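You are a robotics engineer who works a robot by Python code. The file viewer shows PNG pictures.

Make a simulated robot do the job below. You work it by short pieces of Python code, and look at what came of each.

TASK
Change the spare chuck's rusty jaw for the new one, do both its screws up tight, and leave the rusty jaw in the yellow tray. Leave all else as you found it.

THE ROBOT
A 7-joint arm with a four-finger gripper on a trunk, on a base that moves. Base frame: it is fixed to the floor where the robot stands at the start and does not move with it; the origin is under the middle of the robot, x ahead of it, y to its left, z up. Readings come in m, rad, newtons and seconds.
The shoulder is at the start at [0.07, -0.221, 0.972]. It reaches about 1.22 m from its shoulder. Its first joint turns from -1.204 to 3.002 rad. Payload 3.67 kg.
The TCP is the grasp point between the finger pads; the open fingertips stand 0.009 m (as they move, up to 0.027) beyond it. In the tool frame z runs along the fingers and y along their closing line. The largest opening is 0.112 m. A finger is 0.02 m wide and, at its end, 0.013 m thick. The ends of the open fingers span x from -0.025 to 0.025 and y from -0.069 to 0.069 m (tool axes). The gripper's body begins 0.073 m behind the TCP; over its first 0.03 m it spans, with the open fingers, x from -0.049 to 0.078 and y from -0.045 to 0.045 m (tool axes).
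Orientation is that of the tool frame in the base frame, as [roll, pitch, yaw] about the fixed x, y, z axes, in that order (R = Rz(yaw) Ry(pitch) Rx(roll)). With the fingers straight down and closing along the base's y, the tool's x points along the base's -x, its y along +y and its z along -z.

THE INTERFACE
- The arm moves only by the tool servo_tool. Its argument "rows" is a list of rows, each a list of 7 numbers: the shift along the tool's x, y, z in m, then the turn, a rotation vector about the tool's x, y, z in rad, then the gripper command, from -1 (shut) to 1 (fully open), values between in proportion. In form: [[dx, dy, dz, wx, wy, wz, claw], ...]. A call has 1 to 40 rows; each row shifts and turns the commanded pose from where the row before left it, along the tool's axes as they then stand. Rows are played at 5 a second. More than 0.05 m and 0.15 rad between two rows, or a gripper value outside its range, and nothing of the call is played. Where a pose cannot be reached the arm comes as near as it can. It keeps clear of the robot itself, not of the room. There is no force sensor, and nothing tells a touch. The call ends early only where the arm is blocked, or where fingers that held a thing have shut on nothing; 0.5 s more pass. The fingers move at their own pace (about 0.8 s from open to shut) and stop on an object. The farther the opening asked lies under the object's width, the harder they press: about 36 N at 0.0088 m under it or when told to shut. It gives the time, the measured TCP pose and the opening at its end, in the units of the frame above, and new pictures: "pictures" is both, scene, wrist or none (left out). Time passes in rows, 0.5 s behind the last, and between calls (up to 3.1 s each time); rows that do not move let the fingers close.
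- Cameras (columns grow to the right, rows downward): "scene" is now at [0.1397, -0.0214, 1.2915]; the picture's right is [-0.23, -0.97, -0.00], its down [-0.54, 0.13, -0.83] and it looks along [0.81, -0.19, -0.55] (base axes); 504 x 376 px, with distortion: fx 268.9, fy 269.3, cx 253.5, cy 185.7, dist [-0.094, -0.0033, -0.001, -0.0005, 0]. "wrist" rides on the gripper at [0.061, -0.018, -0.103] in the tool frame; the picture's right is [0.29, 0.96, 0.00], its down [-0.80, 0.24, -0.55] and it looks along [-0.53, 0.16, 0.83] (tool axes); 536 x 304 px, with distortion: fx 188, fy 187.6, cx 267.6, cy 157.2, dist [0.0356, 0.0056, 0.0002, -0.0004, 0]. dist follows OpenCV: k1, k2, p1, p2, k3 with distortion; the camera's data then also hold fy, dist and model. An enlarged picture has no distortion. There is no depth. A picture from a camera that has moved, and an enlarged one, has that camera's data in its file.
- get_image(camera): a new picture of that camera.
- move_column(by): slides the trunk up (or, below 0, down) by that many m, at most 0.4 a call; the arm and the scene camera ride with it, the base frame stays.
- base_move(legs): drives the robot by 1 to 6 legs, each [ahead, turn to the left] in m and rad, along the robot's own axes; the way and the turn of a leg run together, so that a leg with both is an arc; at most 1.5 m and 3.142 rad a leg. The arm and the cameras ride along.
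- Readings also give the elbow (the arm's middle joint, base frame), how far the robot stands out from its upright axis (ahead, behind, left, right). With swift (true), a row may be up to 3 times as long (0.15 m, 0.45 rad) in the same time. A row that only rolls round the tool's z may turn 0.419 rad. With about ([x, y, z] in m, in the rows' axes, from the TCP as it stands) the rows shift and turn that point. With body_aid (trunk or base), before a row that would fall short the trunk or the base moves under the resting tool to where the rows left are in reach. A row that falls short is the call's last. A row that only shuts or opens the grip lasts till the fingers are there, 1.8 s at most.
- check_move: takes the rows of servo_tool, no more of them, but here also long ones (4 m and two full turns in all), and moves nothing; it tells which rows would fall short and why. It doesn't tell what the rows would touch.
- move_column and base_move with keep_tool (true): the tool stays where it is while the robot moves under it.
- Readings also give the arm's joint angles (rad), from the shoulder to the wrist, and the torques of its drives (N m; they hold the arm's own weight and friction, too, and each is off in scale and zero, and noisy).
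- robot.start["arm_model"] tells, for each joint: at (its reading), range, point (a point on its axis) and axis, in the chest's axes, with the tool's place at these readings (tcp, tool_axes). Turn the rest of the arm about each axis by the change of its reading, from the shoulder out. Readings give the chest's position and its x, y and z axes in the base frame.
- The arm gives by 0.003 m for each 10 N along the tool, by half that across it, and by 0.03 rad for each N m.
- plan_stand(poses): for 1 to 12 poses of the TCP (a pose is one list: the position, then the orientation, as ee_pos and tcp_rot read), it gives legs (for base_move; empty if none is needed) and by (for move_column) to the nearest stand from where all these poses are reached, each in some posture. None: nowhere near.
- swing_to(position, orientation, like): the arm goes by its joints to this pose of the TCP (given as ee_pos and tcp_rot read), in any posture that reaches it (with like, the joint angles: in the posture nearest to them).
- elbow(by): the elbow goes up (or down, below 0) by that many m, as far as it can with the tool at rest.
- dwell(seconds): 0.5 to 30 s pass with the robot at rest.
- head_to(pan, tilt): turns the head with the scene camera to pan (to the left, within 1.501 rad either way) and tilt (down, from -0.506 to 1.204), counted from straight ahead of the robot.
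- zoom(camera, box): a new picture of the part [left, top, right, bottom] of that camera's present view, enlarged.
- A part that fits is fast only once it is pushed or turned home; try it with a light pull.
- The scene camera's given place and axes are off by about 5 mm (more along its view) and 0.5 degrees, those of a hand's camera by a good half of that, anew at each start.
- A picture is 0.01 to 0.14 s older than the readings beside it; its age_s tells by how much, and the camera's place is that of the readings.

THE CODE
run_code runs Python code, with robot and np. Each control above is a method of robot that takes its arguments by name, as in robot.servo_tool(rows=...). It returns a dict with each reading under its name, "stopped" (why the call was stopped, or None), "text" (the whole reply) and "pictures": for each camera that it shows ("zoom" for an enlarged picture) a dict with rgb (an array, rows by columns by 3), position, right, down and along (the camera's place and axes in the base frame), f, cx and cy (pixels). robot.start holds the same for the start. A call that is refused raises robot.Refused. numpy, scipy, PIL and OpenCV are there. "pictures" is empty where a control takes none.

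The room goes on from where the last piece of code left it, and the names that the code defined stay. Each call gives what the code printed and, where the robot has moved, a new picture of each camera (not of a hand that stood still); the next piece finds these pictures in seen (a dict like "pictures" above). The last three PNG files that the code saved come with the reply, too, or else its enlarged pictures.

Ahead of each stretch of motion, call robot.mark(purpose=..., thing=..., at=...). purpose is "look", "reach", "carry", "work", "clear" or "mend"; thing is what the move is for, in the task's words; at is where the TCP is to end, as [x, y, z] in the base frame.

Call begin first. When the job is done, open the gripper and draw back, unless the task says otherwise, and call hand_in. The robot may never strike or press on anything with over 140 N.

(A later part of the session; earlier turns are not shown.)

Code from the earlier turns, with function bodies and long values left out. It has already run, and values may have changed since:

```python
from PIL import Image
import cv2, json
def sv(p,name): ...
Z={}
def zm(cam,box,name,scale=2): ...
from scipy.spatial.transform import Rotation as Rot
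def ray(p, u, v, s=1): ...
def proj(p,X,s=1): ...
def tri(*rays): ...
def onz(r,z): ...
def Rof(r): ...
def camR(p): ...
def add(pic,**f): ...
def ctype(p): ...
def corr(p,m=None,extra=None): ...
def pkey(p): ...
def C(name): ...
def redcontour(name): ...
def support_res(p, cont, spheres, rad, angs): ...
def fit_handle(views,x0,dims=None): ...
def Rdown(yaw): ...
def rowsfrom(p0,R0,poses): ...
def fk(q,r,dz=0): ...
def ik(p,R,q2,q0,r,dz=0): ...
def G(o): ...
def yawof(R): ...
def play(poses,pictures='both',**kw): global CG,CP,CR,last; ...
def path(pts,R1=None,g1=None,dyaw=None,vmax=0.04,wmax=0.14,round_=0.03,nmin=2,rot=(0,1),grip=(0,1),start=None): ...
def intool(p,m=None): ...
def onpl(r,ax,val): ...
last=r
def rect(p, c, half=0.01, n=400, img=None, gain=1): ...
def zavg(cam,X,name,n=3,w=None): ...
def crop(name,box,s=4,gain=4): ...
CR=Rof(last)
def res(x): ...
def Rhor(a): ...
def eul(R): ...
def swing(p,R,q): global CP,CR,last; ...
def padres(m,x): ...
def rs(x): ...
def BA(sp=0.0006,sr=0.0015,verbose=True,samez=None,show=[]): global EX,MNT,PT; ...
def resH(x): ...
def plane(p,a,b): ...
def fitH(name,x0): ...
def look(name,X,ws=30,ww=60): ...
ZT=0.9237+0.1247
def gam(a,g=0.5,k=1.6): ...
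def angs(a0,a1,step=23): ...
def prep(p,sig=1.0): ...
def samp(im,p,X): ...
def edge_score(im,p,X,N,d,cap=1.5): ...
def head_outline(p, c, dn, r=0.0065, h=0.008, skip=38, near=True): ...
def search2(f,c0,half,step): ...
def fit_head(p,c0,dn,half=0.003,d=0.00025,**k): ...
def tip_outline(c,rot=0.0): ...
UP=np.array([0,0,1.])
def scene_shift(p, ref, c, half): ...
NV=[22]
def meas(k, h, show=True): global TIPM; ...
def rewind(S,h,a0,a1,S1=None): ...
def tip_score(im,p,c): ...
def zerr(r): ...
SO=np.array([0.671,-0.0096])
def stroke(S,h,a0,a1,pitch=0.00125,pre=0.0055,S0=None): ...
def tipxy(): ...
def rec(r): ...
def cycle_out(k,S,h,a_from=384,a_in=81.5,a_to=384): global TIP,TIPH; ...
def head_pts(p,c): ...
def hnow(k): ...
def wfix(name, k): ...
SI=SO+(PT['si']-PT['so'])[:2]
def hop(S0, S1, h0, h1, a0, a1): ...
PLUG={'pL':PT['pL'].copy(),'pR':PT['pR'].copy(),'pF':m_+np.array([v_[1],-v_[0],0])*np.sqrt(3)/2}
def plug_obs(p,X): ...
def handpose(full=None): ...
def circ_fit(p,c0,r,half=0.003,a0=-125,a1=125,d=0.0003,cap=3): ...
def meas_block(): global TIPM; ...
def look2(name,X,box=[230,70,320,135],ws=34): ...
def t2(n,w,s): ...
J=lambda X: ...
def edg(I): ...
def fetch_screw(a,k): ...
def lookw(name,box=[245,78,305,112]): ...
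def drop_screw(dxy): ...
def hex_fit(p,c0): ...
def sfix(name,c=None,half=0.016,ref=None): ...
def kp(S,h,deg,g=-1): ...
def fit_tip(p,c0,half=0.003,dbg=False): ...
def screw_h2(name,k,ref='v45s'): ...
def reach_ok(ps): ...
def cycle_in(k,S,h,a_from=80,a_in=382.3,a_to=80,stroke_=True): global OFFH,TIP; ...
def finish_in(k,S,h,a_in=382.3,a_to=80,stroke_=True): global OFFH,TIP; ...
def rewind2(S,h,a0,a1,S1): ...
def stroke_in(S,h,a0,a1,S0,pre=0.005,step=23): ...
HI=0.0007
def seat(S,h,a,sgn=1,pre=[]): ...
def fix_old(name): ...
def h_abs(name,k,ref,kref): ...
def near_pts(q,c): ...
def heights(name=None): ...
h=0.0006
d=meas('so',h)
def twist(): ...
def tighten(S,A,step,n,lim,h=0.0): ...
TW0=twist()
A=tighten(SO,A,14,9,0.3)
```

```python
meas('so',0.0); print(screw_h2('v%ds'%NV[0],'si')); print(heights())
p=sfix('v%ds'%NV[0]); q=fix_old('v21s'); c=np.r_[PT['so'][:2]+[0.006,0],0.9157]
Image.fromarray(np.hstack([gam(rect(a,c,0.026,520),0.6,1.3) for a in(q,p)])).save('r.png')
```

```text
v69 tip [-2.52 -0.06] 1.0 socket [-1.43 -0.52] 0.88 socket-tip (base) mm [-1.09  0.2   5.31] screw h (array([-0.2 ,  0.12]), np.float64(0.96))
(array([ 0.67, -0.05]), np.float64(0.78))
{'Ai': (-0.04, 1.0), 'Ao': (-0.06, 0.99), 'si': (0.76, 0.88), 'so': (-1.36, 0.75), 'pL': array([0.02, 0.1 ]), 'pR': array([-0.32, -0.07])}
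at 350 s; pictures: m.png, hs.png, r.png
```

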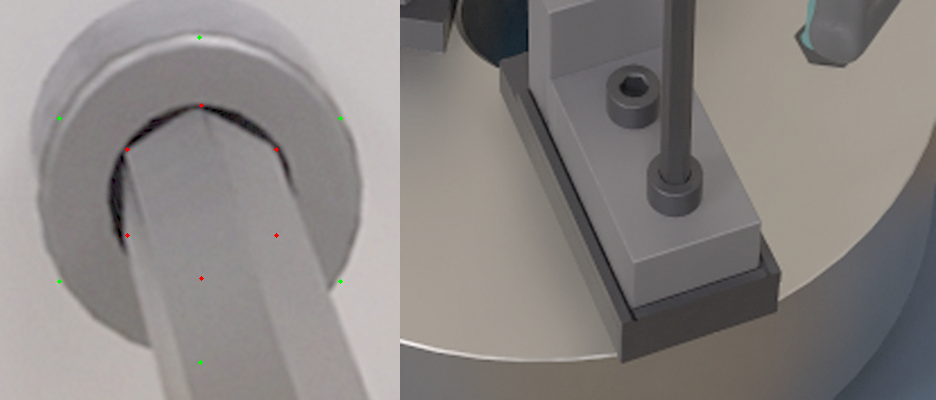

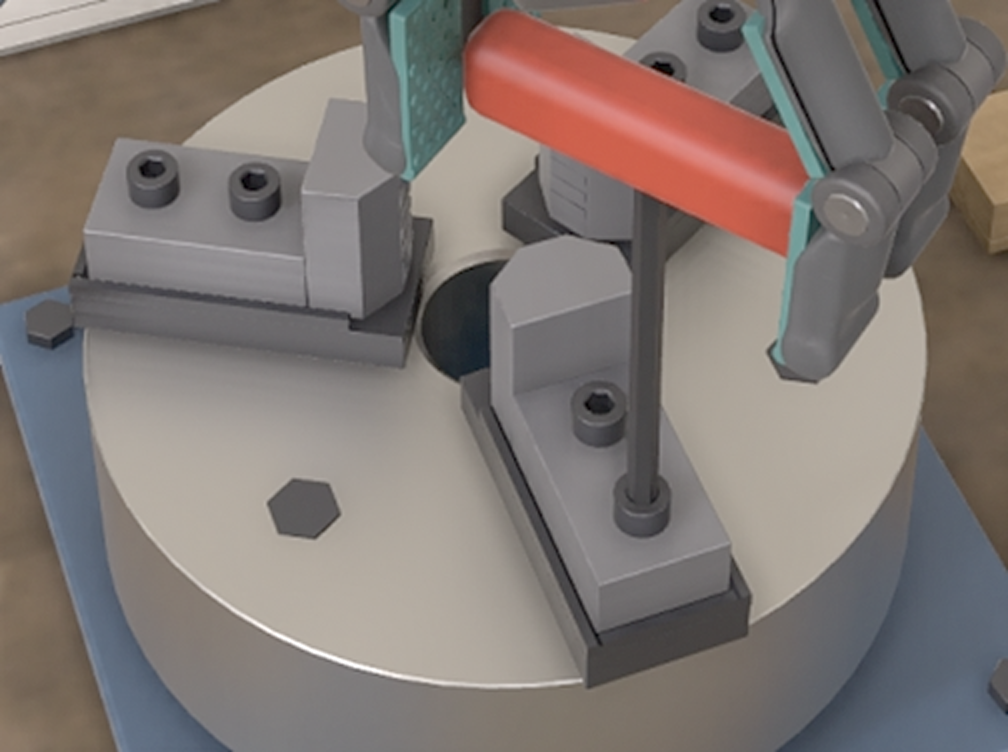

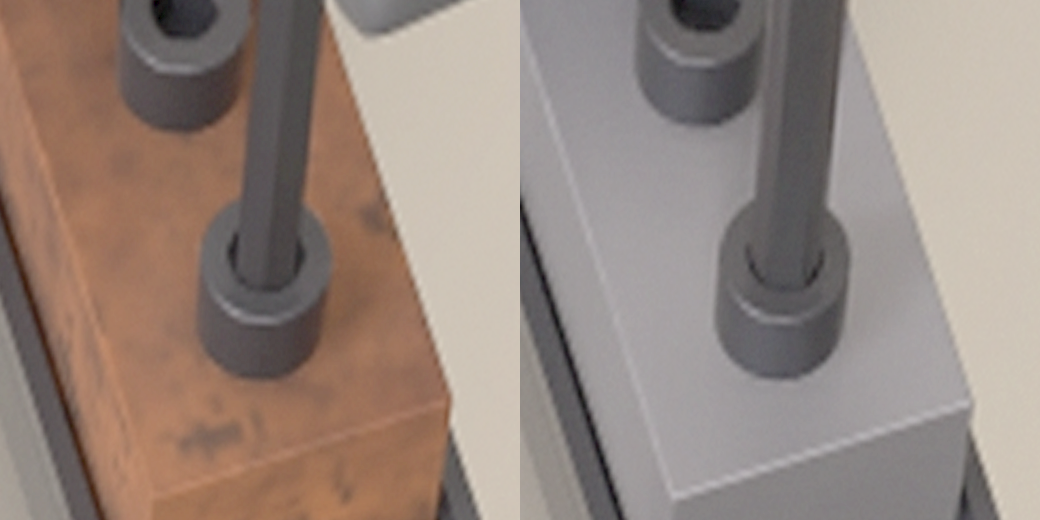

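```python
A=tighten(SO,A,13,5,0.3); meas('so',0.0); print(last["joints allow a turn about the tool's z of"])
```

```text
t 350.9 cmd [ 0.671  -0.0097  1.0429] yaw 131.0 err mm [-0.6 -0.5  0.2] mrad [ 5.4  0.6 -1.4] gap 0.0844 q2,7 0.086 1.239 tau1,4,7 [23.55, -7.74, 0.02]
   A 131 lag -0.08 tau 0.2 twist (np.float64(0.4), np.float64(25.6))
t 351.7 cmd [ 0.671  -0.0097  1.0429] yaw 118.0 err mm [-0.8 -0.3  0.2] mrad [ 4.  -0.2 15.5] gap 0.0844 q2,7 0.042 1.353 tau1,4,7 [22.94, -6.74, 0.14]
   A 118 lag 0.89 tau 0.32 twist (np.float64(0.34), np.float64(25.7))
v70 tip [-2.46 -0.03] 1.0 socket [-1.4  -0.48] 0.89 socket-tip (base) mm [-0.88  0.62  5.25] screw h (array([-0.22,  0.12]), np.float64(0.96))
[1.396, -5.585]
at 352 s; pictures: scene, wrist, m.png
```

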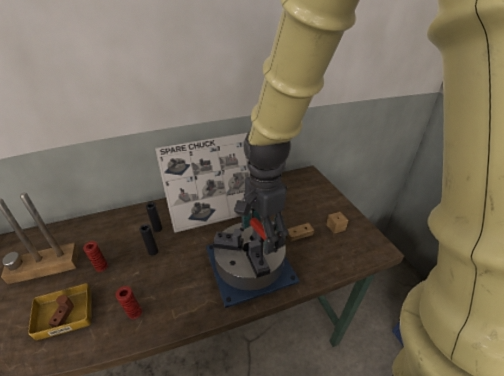

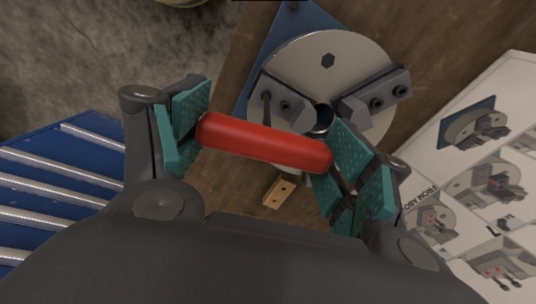

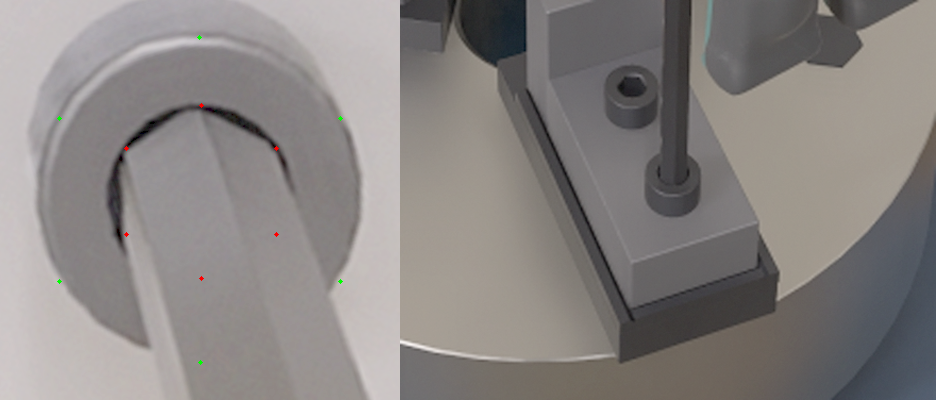

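```python
A=tighten(SO,A,5,6,1.0); meas('so',0.0)
```

```text
t 352.6 cmd [ 0.671  -0.0097  1.0429] yaw 113.0 err mm [-0.5 -1.   1.5] mrad [ 7.3  2.  15.7] gap 0.0844 q2,7 0.033 1.407 tau1,4,7 [25.18, -8.28, 0.33]
   A 113 lag 0.9 tau 0.51 twist (np.float64(0.33), np.float64(25.7))
t 353.5 cmd [ 0.671  -0.0097  1.0429] yaw 108.0 err mm [-0.7 -0.9  1.5] mrad [ 4.3  1.3 19. ] gap 0.0844 q2,7 0.014 1.452 tau1,4,7 [24.12, -6.86, 0.47]
   A 108 lag 1.09 tau 0.65 twist (np.float64(-0.16), np.float64(25.8))
t 354.2 cmd [ 0.671  -0.0097  1.0429] yaw 103.0 err mm [-0.7 -0.9  1.5] mrad [ 4.1  1.9 23.3] gap 0.0844 q2,7 -0.003 1.496 tau1,4,7 [25.53, -7.35, 0.45]
   A 103 lag 1.34 tau 0.63 twist (np.float64(0.21), np.float64(25.7))
t 355.1 cmd [ 0.671  -0.0097  1.0429] yaw 98.0 err mm [-0.8 -0.9  1.5] mrad [ 0.5 -0.  22.6] gap 0.0844 q2,7 -0.023 1.546 tau1,4,7 [23.91, -6.81, 0.69]
   A 98 lag 1.29 tau 0.87 twist (np.float64(0.2), np.float64(25.8))
t 355.9 cmd [ 0.671  -0.0097  1.0429] yaw 93.0 err mm [-0.8 -0.9  1.5] mrad [ 1.5 -1.  29.8] gap 0.0844 q2,7 -0.033 1.606 tau1,4,7 [24.6, -8.51, 0.78]
   A 93 lag 1.71 tau 0.96 twist (np.float64(0.2), np.float64(25.8))
t 356.7 cmd [ 0.671  -0.0097  1.0429] yaw 88.0 err mm [-0.9 -0.7  1.4] mrad [ 1.5 -0.1 30.1] gap 0.0844 q2,7 -0.052 1.653 tau1,4,7 [24.08, -8.65, 0.79]
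   A 88 lag 1.72 tau 0.97 twist (np.float64(0.53), np.float64(26.0))
v71 tip [-2.03 -0.16] 1.0 socket [-1.04 -0.53] 0.89 socket-tip (base) mm [-0.38  0.92  4.86] screw h (array([-0.25,  0.14]), np.float64(0.95))
at 357 s; pictures: scene, wrist, m.png
```

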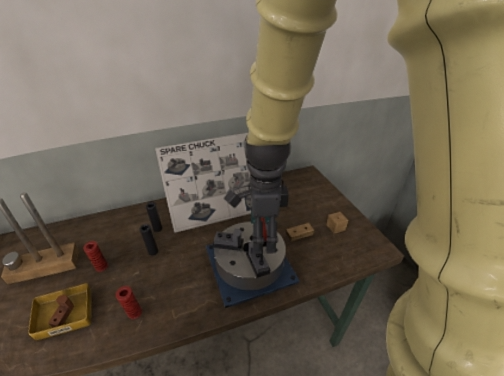

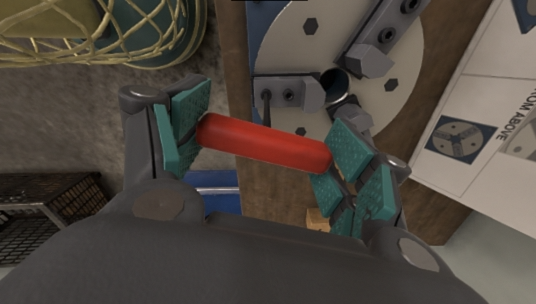

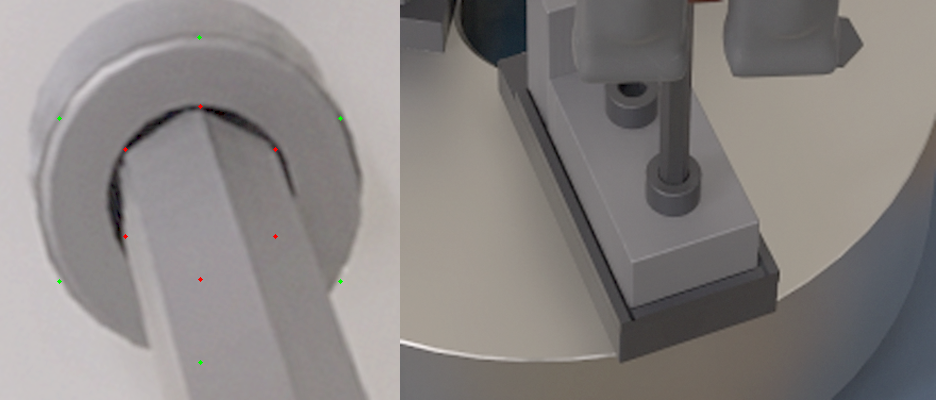

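```python
A=tighten(SO,A,8,6,1.8); meas('so',0.0); print(last["joints allow a turn about the tool's z of"])
```

```text
t 357.5 cmd [ 0.671  -0.0097  1.0429] yaw 80.0 err mm [-0.9 -0.7  1.4] mrad [ 0.8 -4.3 36.7] gap 0.0844 q2,7 -0.077 1.726 tau1,4,7 [25.12, -7.8, 1.0]
   A 80 lag 2.1 tau 1.18 twist (np.float64(0.67), np.float64(26.2))
t 358.3 cmd [ 0.671  -0.0097  1.0429] yaw 72.0 err mm [ 0.4  0.5 -0.2] mrad [ 1.8 -2.7 40.3] gap 0.0853 q2,7 -0.108 1.805 tau1,4,7 [24.39, -8.6, 1.09]
   A 72 lag 2.31 tau 1.27 twist (np.float64(1.14), np.float64(26.5))
t 359.1 cmd [ 0.671  -0.0097  1.0429] yaw 64.0 err mm [ 0.4  0.5 -0.2] mrad [-3.1 -3.1 45.9] gap 0.0853 q2,7 -0.136 1.88 tau1,4,7 [25.61, -8.59, 1.24]
   A 64 lag 2.63 tau 1.42 twist (np.float64(1.31), np.float64(26.7))
t 359.9 cmd [ 0.671  -0.0096  1.0429] yaw 56.0 err mm [ 0.5  0.6 -0.3] mrad [-3.6  1.  51.6] gap 0.0853 q2,7 -0.161 1.979 tau1,4,7 [25.32, -8.16, 1.37]
   A 56 lag 2.96 tau 1.55 twist (np.float64(1.91), np.float64(26.9))
t 360.8 cmd [ 0.6709 -0.0096  1.0429] yaw 48.0 err mm [ 0.8  0.9 -0.4] mrad [-4.3  3.5 54.2] gap 0.0855 q2,7 -0.192 2.059 tau1,4,7 [25.52, -7.89, 1.49]
   A 48 lag 3.11 tau 1.67 twist (np.float64(2.71), np.float64(27.3))
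v72 tip [-2.36 -0.06] 1.0 socket [-1.33 -0.26] 0.88 socket-tip (base) mm [0.46 0.91 4.99] screw h (array([-0.25,  0.11]), np.float64(0.96))
[0.175, -6.283]
at 361 s; pictures: scene, wrist, m.png
```

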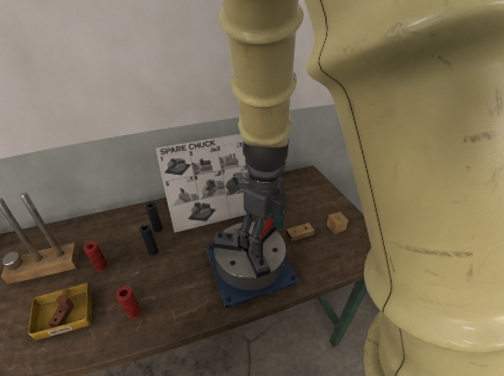

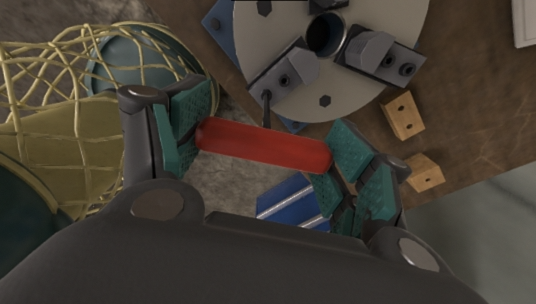

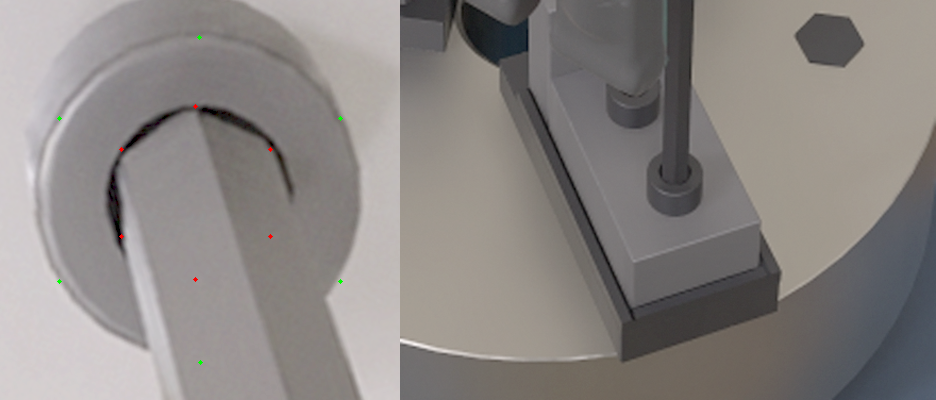

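```python
S0=tipxy(); ps=[kp(S0,-0.005,50.5),kp(S0,-0.0045,51.7)]+hop(S0,SI+[0.0003,0.0],0.0007,0.0014,51.5,440.5)[:-1]
if reach_ok(ps):
    robot.mark(purpose='work',thing='inner screw of the new jaw',at=[SI[0],SI[1],ZT-0.004])
    r=play(ps,pictures='wrist'); print(twist()); d=meas('si',HI)
```

```text
t 368.2 cmd [ 0.6961 -0.0018  1.0523] yaw 80.5 err mm [ 0.3 -1.  -1.9] mrad [ 0.3 -1.1 -4. ] gap 0.0855 q2,7 1.187 -3.011 tau1,4,7 [29.03, -3.29, -0.36]
(np.float64(2.71), np.float64(27.4))
v73 tip [-1.64 -0.27] 0.86 socket [ 0.13 -0.74] 0.85 socket-tip (base) mm [-0.16  1.84 -1.62] screw h (array([ 0.63, -0.02]), np.float64(0.93))
at 368 s; pictures: scene, wrist, m.png
```

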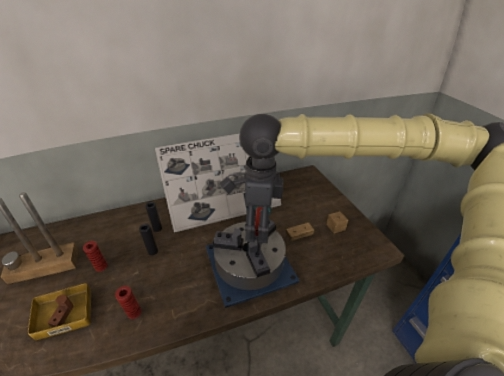

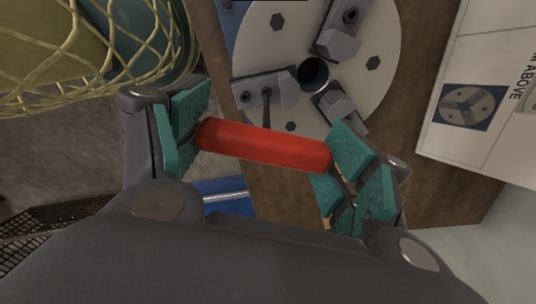

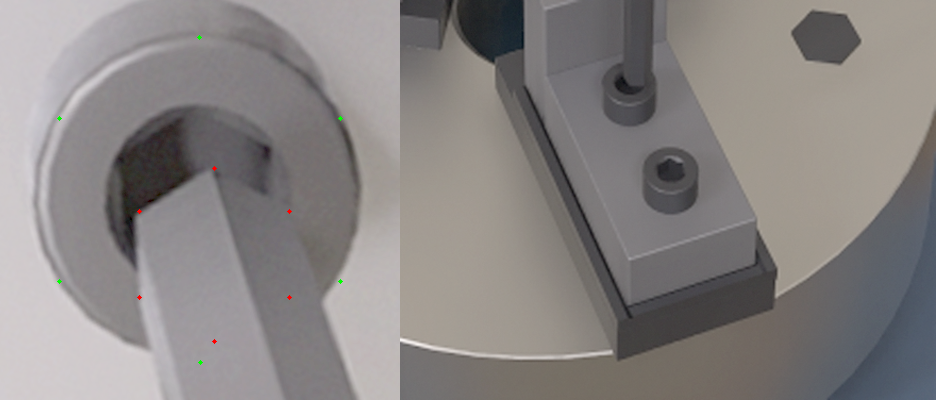

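```python
if seat(tipxy()+d[:2]*0.85,HI+0.0007,440,-1):
    r=play(stroke_in(SI,HI,435,175,tipxy(),pre=0.0053),pictures='wrist'); meas('si',0.0); A=175; print(twist())
else: meas('si',HI)
```

```text
t 370.0 cmd [ 0.696  -0.0002  1.0452] yaw 75.0 err mm [ 0.1 -1.1 -1.8] mrad [-2.3  4.9 -4. ] gap 0.0855 q2,7 1.18 -2.911 tau1,4,7 [28.78, -2.59, -0.19]
z err -1.2 plug depth 4.6
t 373.3 cmd [ 0.6959 -0.0017  1.0429] yaw 175.0 err mm [0.3 0.  0.2] mrad [-2.2 -3.4  5.7] gap 0.0855 q2,7 1.161 1.602 tau1,4,7 [26.95, -3.3, 0.16]
v74 tip [-2.05  0.1 ] 1.0 socket [-0.82 -0.33] 0.92 socket-tip (base) mm [-1.21 -0.33  5.67] screw h (array([-0.12, -0.06]), np.float64(0.96))
(np.float64(2.91), np.float64(27.4))
at 373 s; pictures: scene, wrist, m.png
```

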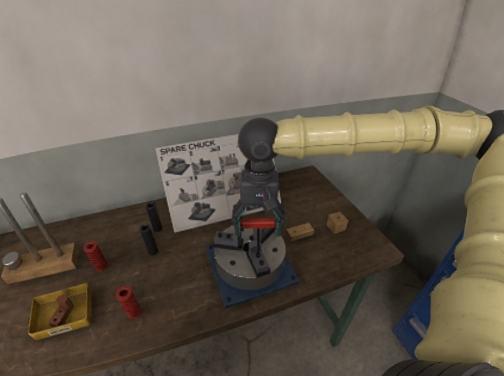

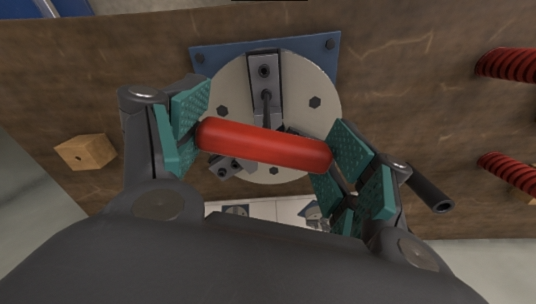

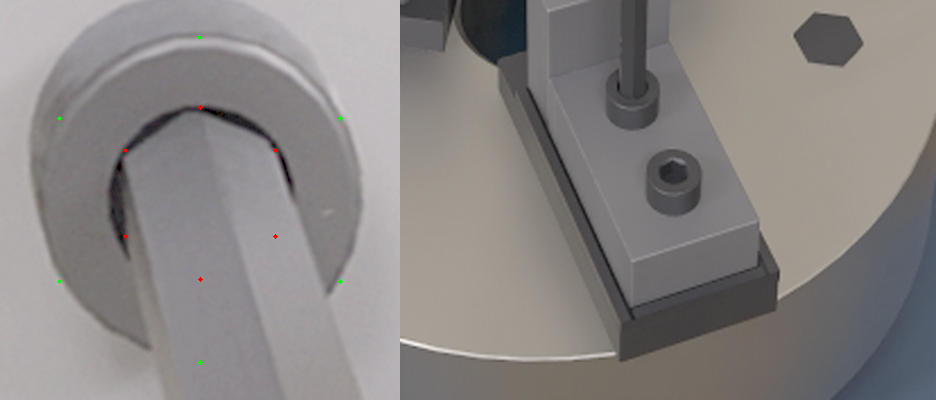

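```python
TW0=twist()
ps=[kp(SI,-0.0053,a) for a in angs(175,130,6)]
if reach_ok(ps+[kp(SI,-0.0053,110)]):
    r=play(ps,pictures=None); A=130; print(twist())
    if not r['stopped'] and r['joint torques'][6]+0.18<1.5 and abs(twist()[0]-TW0[0])<2: A=tighten(SI,A,8,3,1.5,h=0.0002)
    r=robot.get_image(camera='wrist'); last['pictures']=r['pictures']; meas('si',0)
```

```text
t 375.5 cmd [ 0.6959 -0.0018  1.0431] yaw 130.0 err mm [ 0.2  0.4 -0. ] mrad [-1.1 -1.1 30.1] gap 0.0855 q2,7 1.161 2.36 tau1,4,7 [26.6, -4.01, 0.83]
(np.float64(2.81), np.float64(27.4))
t 376.5 cmd [ 0.6959 -0.0018  1.0431] yaw 122.0 err mm [ 0.2  0.4 -0. ] mrad [ 2.7  0.4 34.7] gap 0.0855 q2,7 1.164 2.496 tau1,4,7 [24.84, -4.95, 1.01]
   A 122 lag 1.99 tau 1.19 twist (np.float64(3.1), np.float64(27.3))
t 377.5 cmd [ 0.6959 -0.0018  1.0431] yaw 114.0 err mm [ 0.3  0.4 -0.1] mrad [ 5.   2.2 37.3] gap 0.0855 q2,7 1.164 2.632 tau1,4,7 [26.64, -4.36, 1.15]
   A 114 lag 2.14 tau 1.33 twist (np.float64(3.18), np.float64(27.3))
t 378.3 cmd [ 0.6959 -0.0018  1.0431] yaw 106.0 err mm [ 0.3  0.4 -0.1] mrad [ 3.  -1.3 47.9] gap 0.0855 q2,7 1.161 2.761 tau1,4,7 [25.83, -4.54, 1.39]
   A 106 lag 2.74 tau 1.57 twist (np.float64(3.16), np.float64(27.4))
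v75 tip [-3.13 -0.  ] 1.0 socket [-1.96 -0.34] 0.91 socket-tip (base) mm [-0.69  0.91  5.47] screw h (array([-0.13, -0.04]), np.float64(0.96))
at 378 s; pictures: scene, wrist, m.png
```

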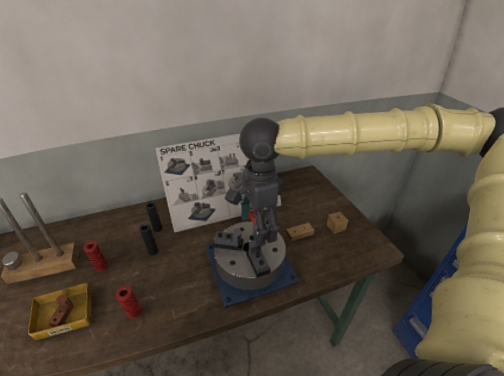

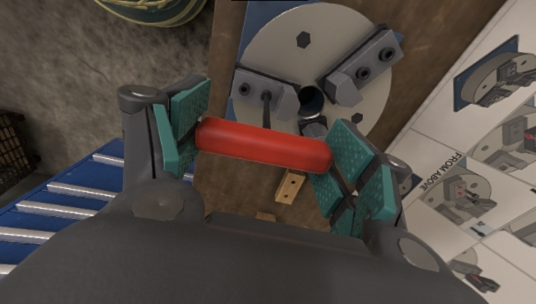

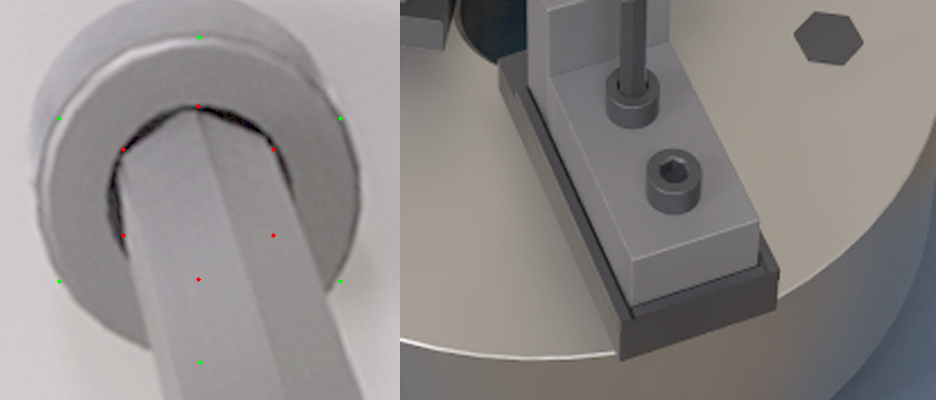

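```python
S0=tipxy(); TIP=np.array([-0.002,-0.0003,0.1247]); S0=tipxy()
ps=[kp(S0,-0.005,108.3),kp(S0,-0.0045,109.3),kp(S0,-0.001,109.6),kp(S0,0.004,109.6),kp(S0,0.011,109.6)]
Q,RQ,_=kp(PT['kh'][:2]+[0.002,0.0015],0.8495+0.006-0.9237,195)
ps+=path([ps[-1][0]+[0,0,0.028],[0.80,-0.17,1.07],np.r_[Q[:2],1.02],Q],RQ,vmax=0.028,rot=(0.05,0.85),start=ps[-1])
if reach_ok(ps):
    robot.mark(purpose='carry',thing='hex key back to its block',at=[0.9,-0.3036,0.931])
    r=play(ps)
    if not r['stopped']:
        d=meas_block(); print(r['elbow']); zavg('scene',PT['kh']+[0,0,0.005],'sc80',n=1,w=45); print(heights())
```

```text
STOPPED clock: 380.2
ee_pos: [0.6965, -0.0019, 1.0493]
tcp_rot: [3.137, -0.015, 1.923]
finger_gap: 0.0855
joint angles: [2.117, 1.164, 1.136, 2.293, -1.365, -1.475, 2.733]
joint torques: [30.33, -14.04, 15.4, -3.87, 0.36, 0.25, -0.02]
elbow: [0.6302, -0.4813, 1.3045]
joints allow a turn about the tool's z of: [0.175, -5.76]
trunk travel left (down, up): [-0.64, 0.2]
robot x, y, heading: [0.0879, 0.0202, 0.439]
stands out: [0.606, 0.28, 0.3, 0.773]
chest position: [0.087, 0.0185, 1.1925]
chest axes: [[0.904, 0.4275, -0.0003], [-0.4275, 0.904, 0.0005], [0.0004, -0.0003, 1.0]]
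head pan, tilt: [-0.497, 0.651]
stopped in row 8: the arm was blocked; the commanded pose is now the measured one
t 380.2 cmd [ 0.9019 -0.3021  0.9802] yaw -165.0 err mm [-205.4  300.2   69.1] mrad [    1.2    -2.7 -1480.4] gap 0.0855 q2,7 1.164 2.733 tau1,4,7 [30.33, -3.87, -0.02]
at 380 s; pictures: scene, wrist
```

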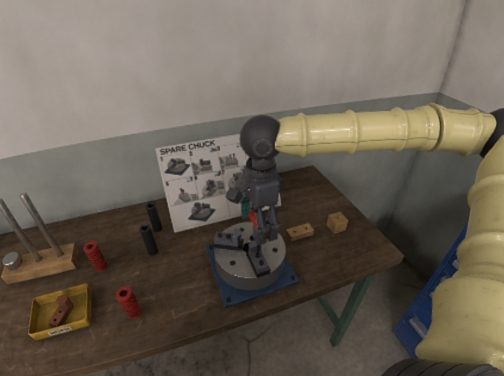

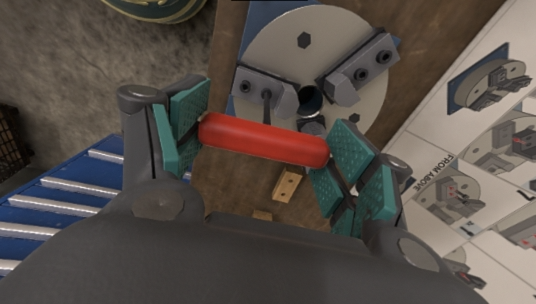

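```python
CP=np.array(last['ee_pos']);CR=Rof(last)
zm('wrist',[170,70,380,200],'w81'); x,e=fitH('w81',[0,0,0.01,np.pi/2,0]); print(x,e,np.degrees(x[3]-np.pi/2))
lookw('w81b',[238,76,298,110]); zavg('scene',PT['si']+[0,0,0.06],'sc81',n=1,w=70); print(handpose())
```

```text
[-0.0005 -0.0001  0.0102  1.5249  0.0083] 0.7250572781357788 -2.6308911007585483
None
at 380 s; pictures: w81.png, w81b.png, sc81.png
```

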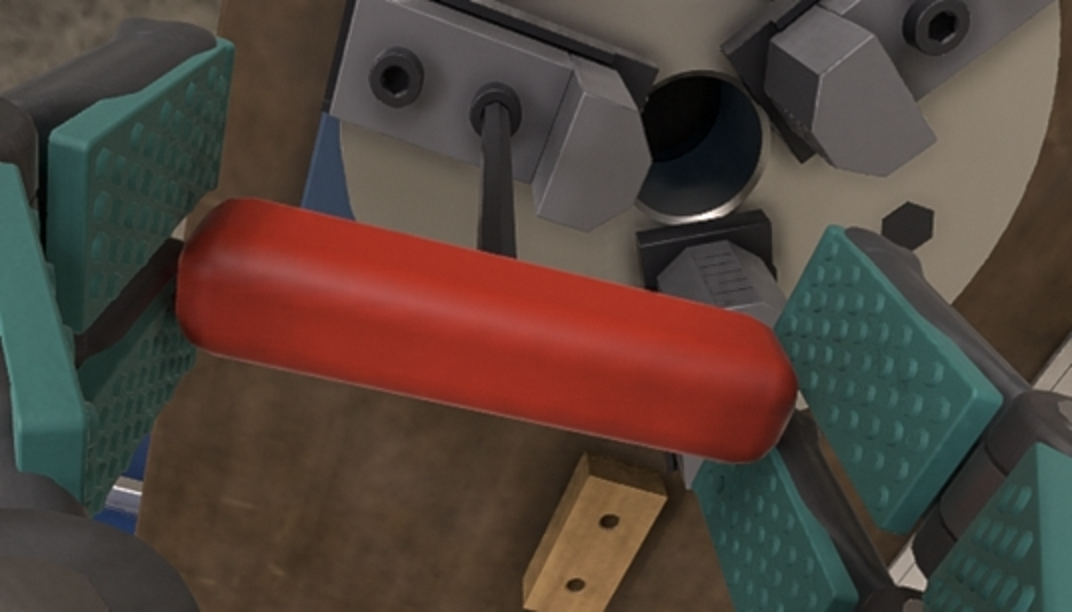

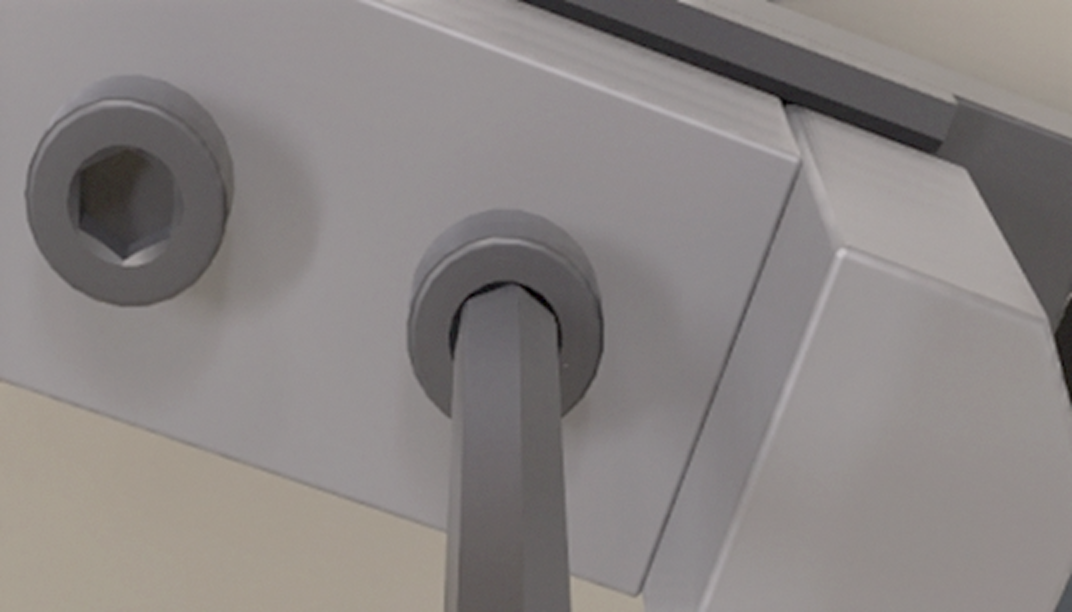

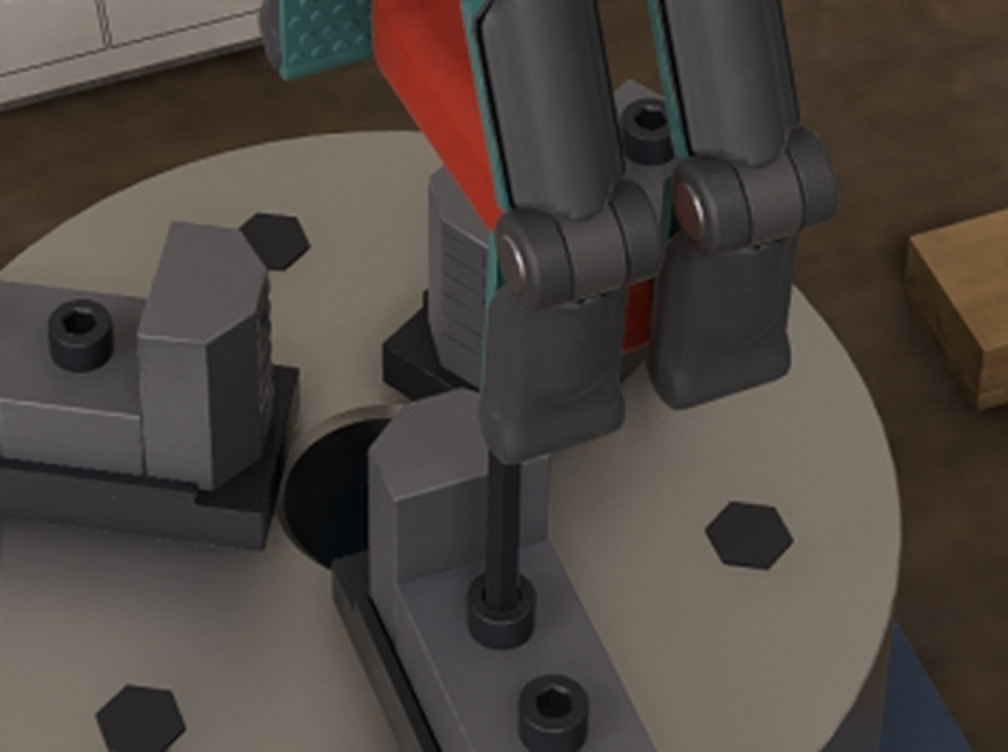

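```python
robot.mark(purpose='mend',thing='hex key stuck in the inner screw',at=(CP+[0,0,0.012]).tolist())
Pb=CP.copy();Rb=CR.copy()
def rz(d): return Rot.from_rotvec([0,0,np.radians(d)]).as_matrix()
def tau(n=6): return np.round(np.mean([robot.get_image(camera='wrist').get('joint torques',last['joint torques']) for _ in range(n)],0),2)
print(tau())
r=play([(Pb,rz(0.5)@Rb,-1),(Pb+[0,0,0.001],rz(1.0)@Rb,-1),(Pb+[0,0,0.003],rz(1.0)@Rb,-1)],pictures='wrist'); print(zerr(r),r['joint torques'],tau())
```

```text
[ 30.33 -14.04  15.4   -3.87   0.36   0.25  -0.02]
t 381.2 cmd [ 0.6965 -0.0019  1.0523] yaw 111.2 err mm [-0.8 -0.9 -1.3] mrad [ 4.5 -0.4 -0.5] gap 0.0855 q2,7 1.166 2.719 tau1,4,7 [29.66, -2.63, -0.17]
-0.0011049002491567705 [29.66, -15.01, 15.59, -2.63, 0.78, 0.28, -0.17] [ 29.66 -15.01  15.59  -2.63   0.78   0.28  -0.17]
at 381 s; pictures: scene, wrist
```

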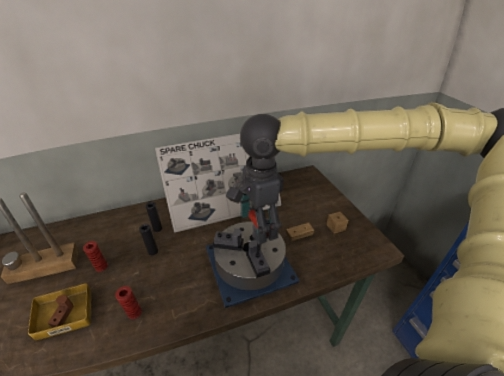

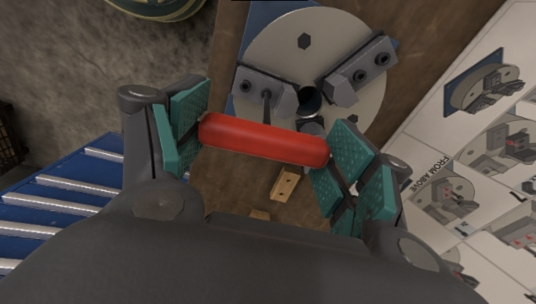

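```python
r=play([(Pb+[0,0.0006,0.004],rz(1.3)@Rb,-1),(Pb+[0,0.001,0.006],rz(1.3)@Rb,-1)],pictures='wrist'); print(zerr(r),r['joint torques'])
lookw('w82b',[238,76,298,110]); zavg('scene',PT['si']+[0,0,0.06],'sc82',n=1,w=70)
```

```text
t 381.9 cmd [ 0.6965 -0.0009  1.0553] yaw 111.5 err mm [-1.  -0.7  0.8] mrad [2.6 4.3 1.4] gap 0.0855 q2,7 1.164 2.709 tau1,4,7 [28.38, -3.16, -0.23]
0.0008457786811755241 [28.38, -14.06, 14.21, -3.16, -0.17, 0.34, -0.23]
at 382 s; pictures: scene, wrist, w82b.png, sc82.png
```

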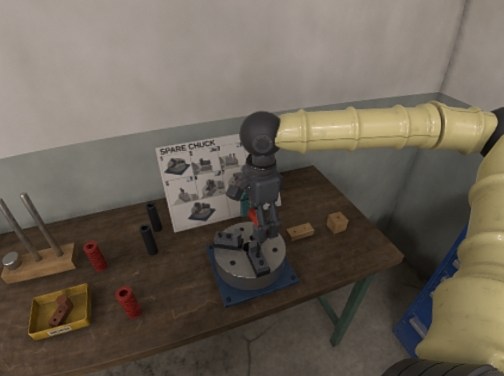

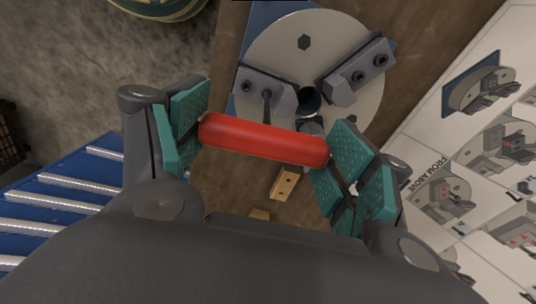

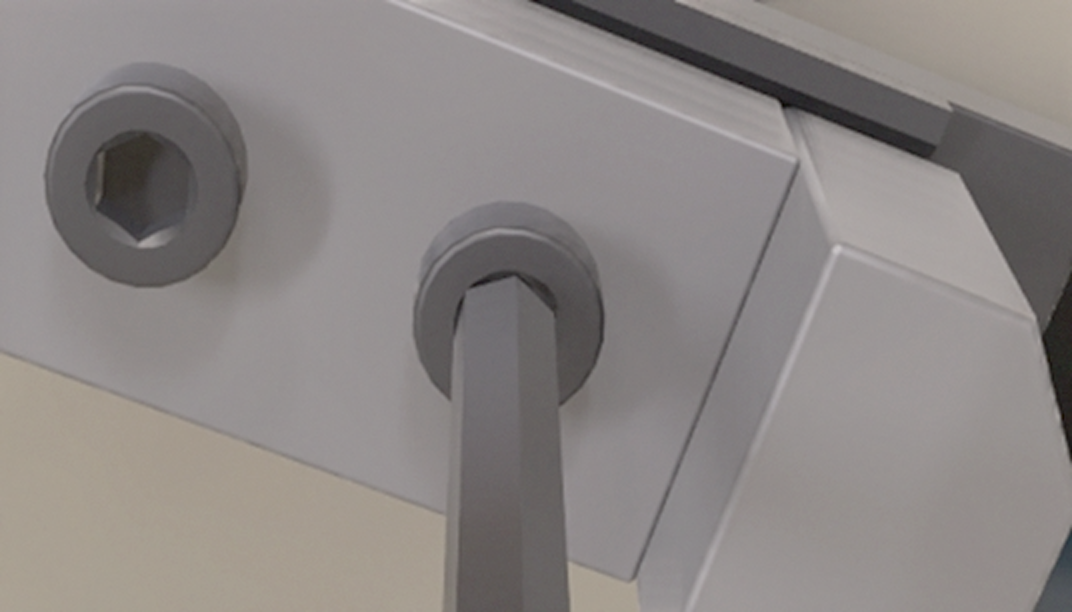

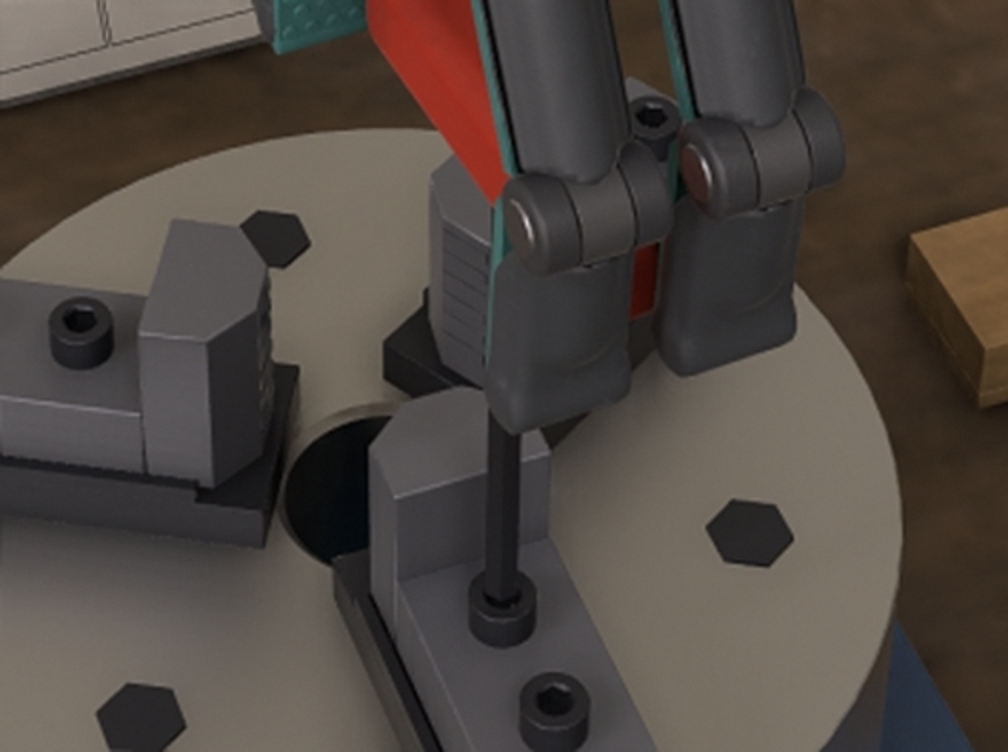

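```python
p=intool(Z['w82b']); t,_=fit_tip(p,None); TIP=onz((p['position'],t-p['position']),0.130); print(TIP)
def kp(S,h,deg,g=-1):
    a=TIP-[-0.0005,0,0.0102]; a=a/np.linalg.norm(a); R=Rdown(np.radians(deg))@Rot.from_rotvec(np.cross(a,UP)).as_matrix()
    return (np.r_[S,0.9237+h]-R@TIP,R,g)
Q,RQ,_=kp(PT['kh'][:2]+[0.002,0.0015],0.8495+0.006-0.9237,195.3)
ps=[(CP+[0,0,0.004],CR,-1)]
ps+=path([CP+[0,0,0.038],[0.80,-0.17,1.075],np.r_[Q[:2],1.025],Q],RQ,vmax=0.028,rot=(0.1,0.85),start=ps[-1])
def meas_block():
    p=lookw('wb',[238,76,298,110]); zr=CP[2]+zerr(last)
    t,st=fit_tip(p,None); t=onz((p['position'],t-p['position']),0.130); o,so_=circ_fit(p,[0,0,zr-0.8485],0.00405,half=0.005,d=0.00015,cap=4)
    d=Rof(last)@(o-t); print('tip',t,st,proj(p,t,2),'hole',o,so_,proj(p,o,2),'d',d*1e3); return d
if reach_ok(ps):
    robot.mark(purpose='carry',thing='hex key back to its block',at=[0.9,-0.3036,0.936])
    r=play(ps)
    if not r['stopped']:
        d=meas_block(); print(r['elbow']); zavg('scene',PT['kh']+[0,0,0.005],'sc83',n=1,w=45); print(heights())
```

```text
[-0.0018 -0.0002  0.13  ]
t 386.9 cmd [ 0.9015 -0.3022  0.9855] yaw -164.7 err mm [-1.9  3.7  0.9] mrad [-2.3  9.1 -1.5] gap 0.0855 q2,7 1.511 0.476 tau1,4,7 [21.98, 0.36, -0.2]
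tip [-0.0018 -0.0002  0.13  ] 0.9941913976910672 [[503.4652 328.6564]] hole [-0.003  -0.0041  0.1375] 0.718344603374018 [[444.938  300.2961]] d [ 2.0615 -3.4778 -7.5451]
[0.5211, -0.5895, 1.2084]
{'Ai': (-0.2, 0.99), 'Ao': (-0.02, 0.99), 'si': (-0.26, 0.92), 'so': (-0.24, 0.95), 'pL': array([0.02, 0.16]), 'pR': array([-0.01,  0.13])}
at 387 s; pictures: scene, wrist, wb.png, sc83.png, hs.png
```

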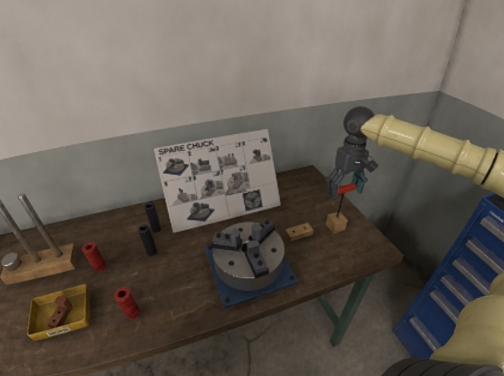

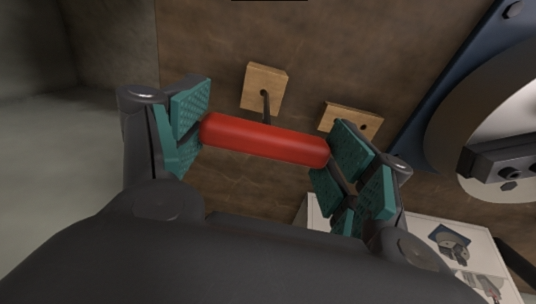

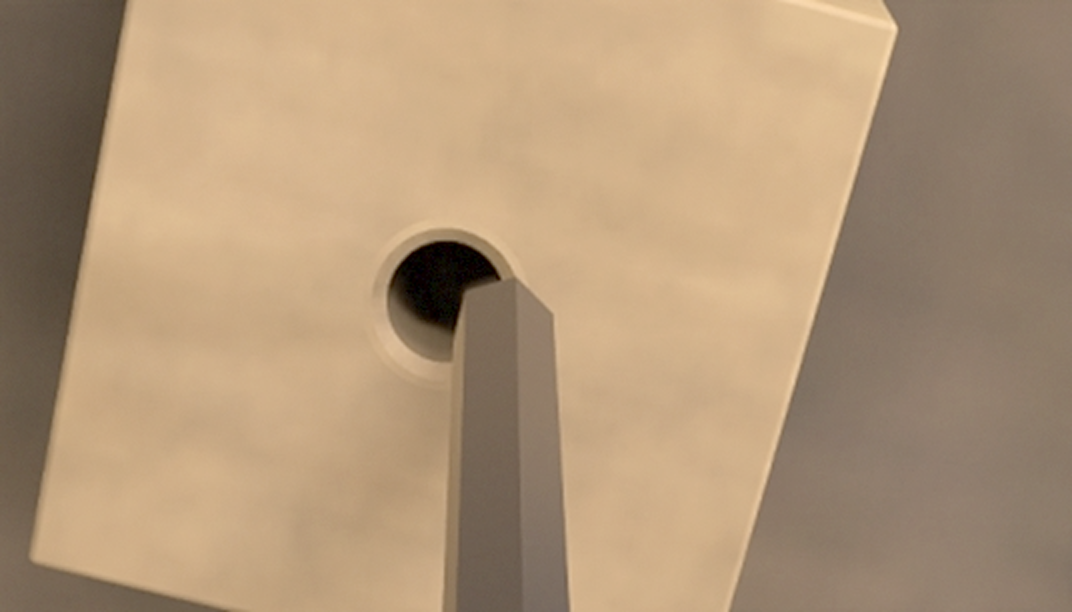

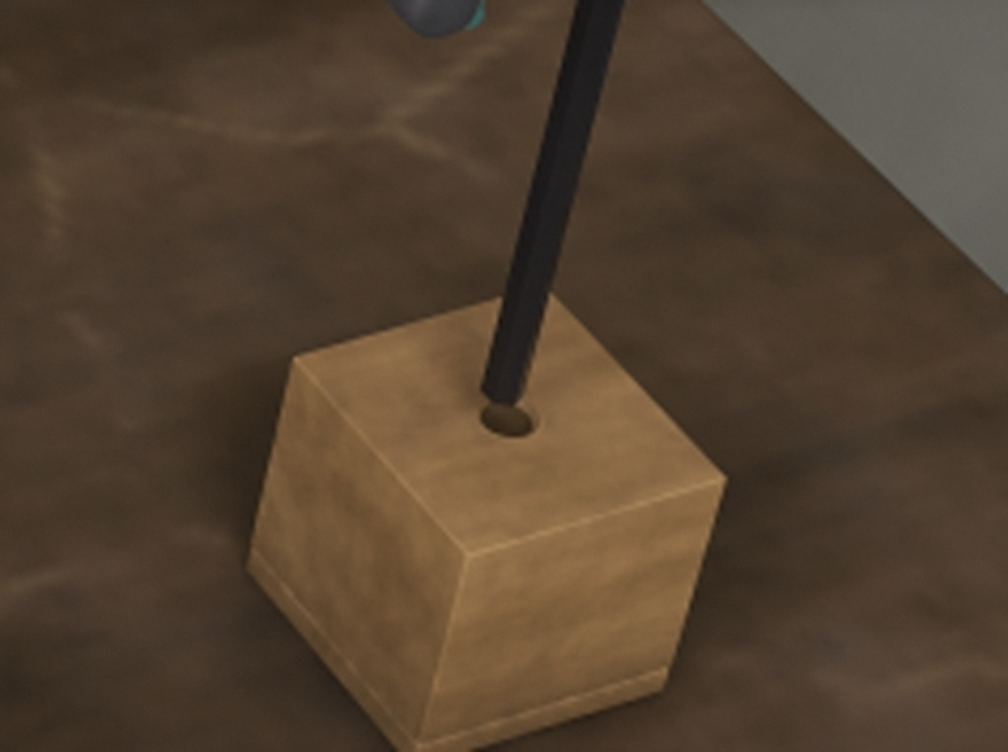

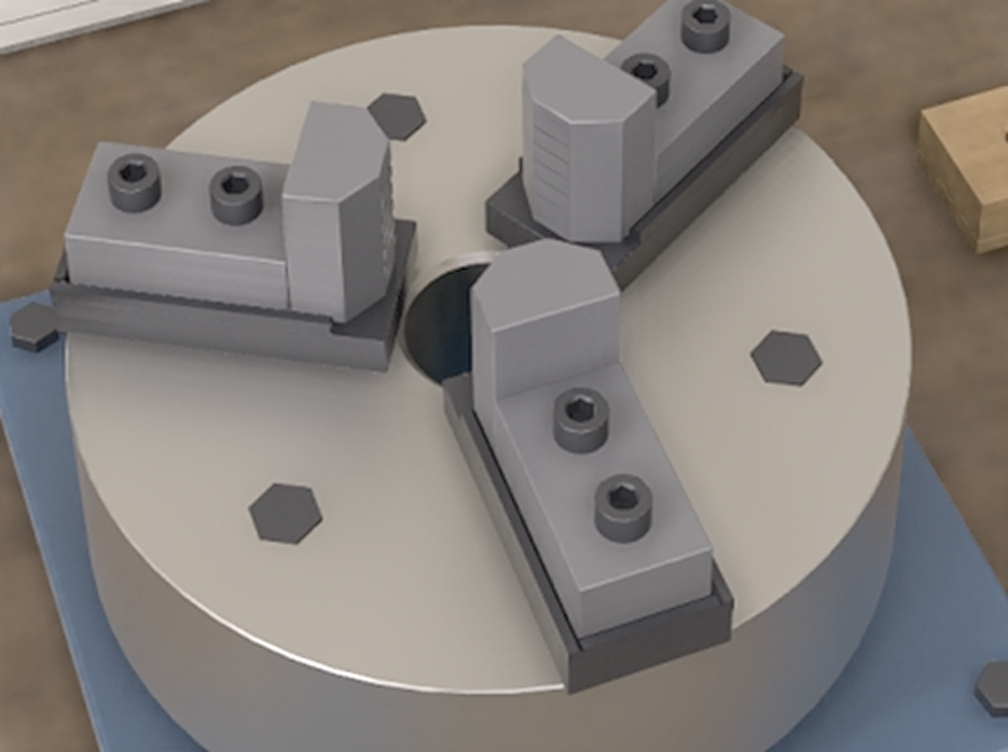

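```python
z0=0.8495+0.130; P=CP+d*[0.75,0.75,0]
r=play([(np.r_[(CP+d*0.4)[:2],z0+0.0045],CR,-1),(np.r_[P[:2],z0+0.003],CR,-1),(np.r_[P[:2],z0+0.002],CR,-1)],pictures='wrist'); d=meas_block()
if np.linalg.norm(d[:2])<0.0022:
    P=CP+d*[0.8,0.8,0]
    ps=[(np.r_[P[:2],z0+z],CR,-1) for z in (0.002,0.0,-0.0025,-0.006,-0.011,-0.018,-0.026,-0.034,-0.040,-0.0438)]
    r=play(ps[:4],pictures='wrist'); e=zerr(r); print(e)
    if e<0.0035 and not r['stopped']: r=play(ps[4:]); print(zerr(r))
zavg('scene',PT['kh']+[0,0,0.04],'sc84',n=1,w=84)
```

```text
t 388.3 cmd [ 0.903  -0.3048  0.9815] yaw -164.7 err mm [-2.1  0.7 -0.2] mrad [-0.4  9.6 -1.5] gap 0.0855 q2,7 1.513 0.468 tau1,4,7 [23.15, 0.47, -0.11]
tip [-0.0018 -0.0002  0.13  ] 0.9999897085465064 [[503.4671 327.8844]] hole [-0.0018  0.0012  0.1324] 0.6553323024989282 [[522.3738 323.9421]] d [-0.4097  1.2751 -2.3798]
t 390.1 cmd [ 0.9027 -0.3038  0.9735] yaw -164.7 err mm [-2.  -0.6 -1.2] mrad [5.9 9.3 0.4] gap 0.0855 q2,7 1.518 0.457 tau1,4,7 [22.86, 0.48, -0.11]
-0.0012946652659353575
t 391.8 cmd [ 0.9027 -0.3038  0.9357] yaw -164.7 err mm [-2.7  0.  -0.6] mrad [ 1.8  9.2 -1.5] gap 0.0855 q2,7 1.515 0.457 tau1,4,7 [21.39, -0.61, -0.15]
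-0.00021486693542527302
at 392 s; pictures: scene, wrist, wb.png, sc84.png
```

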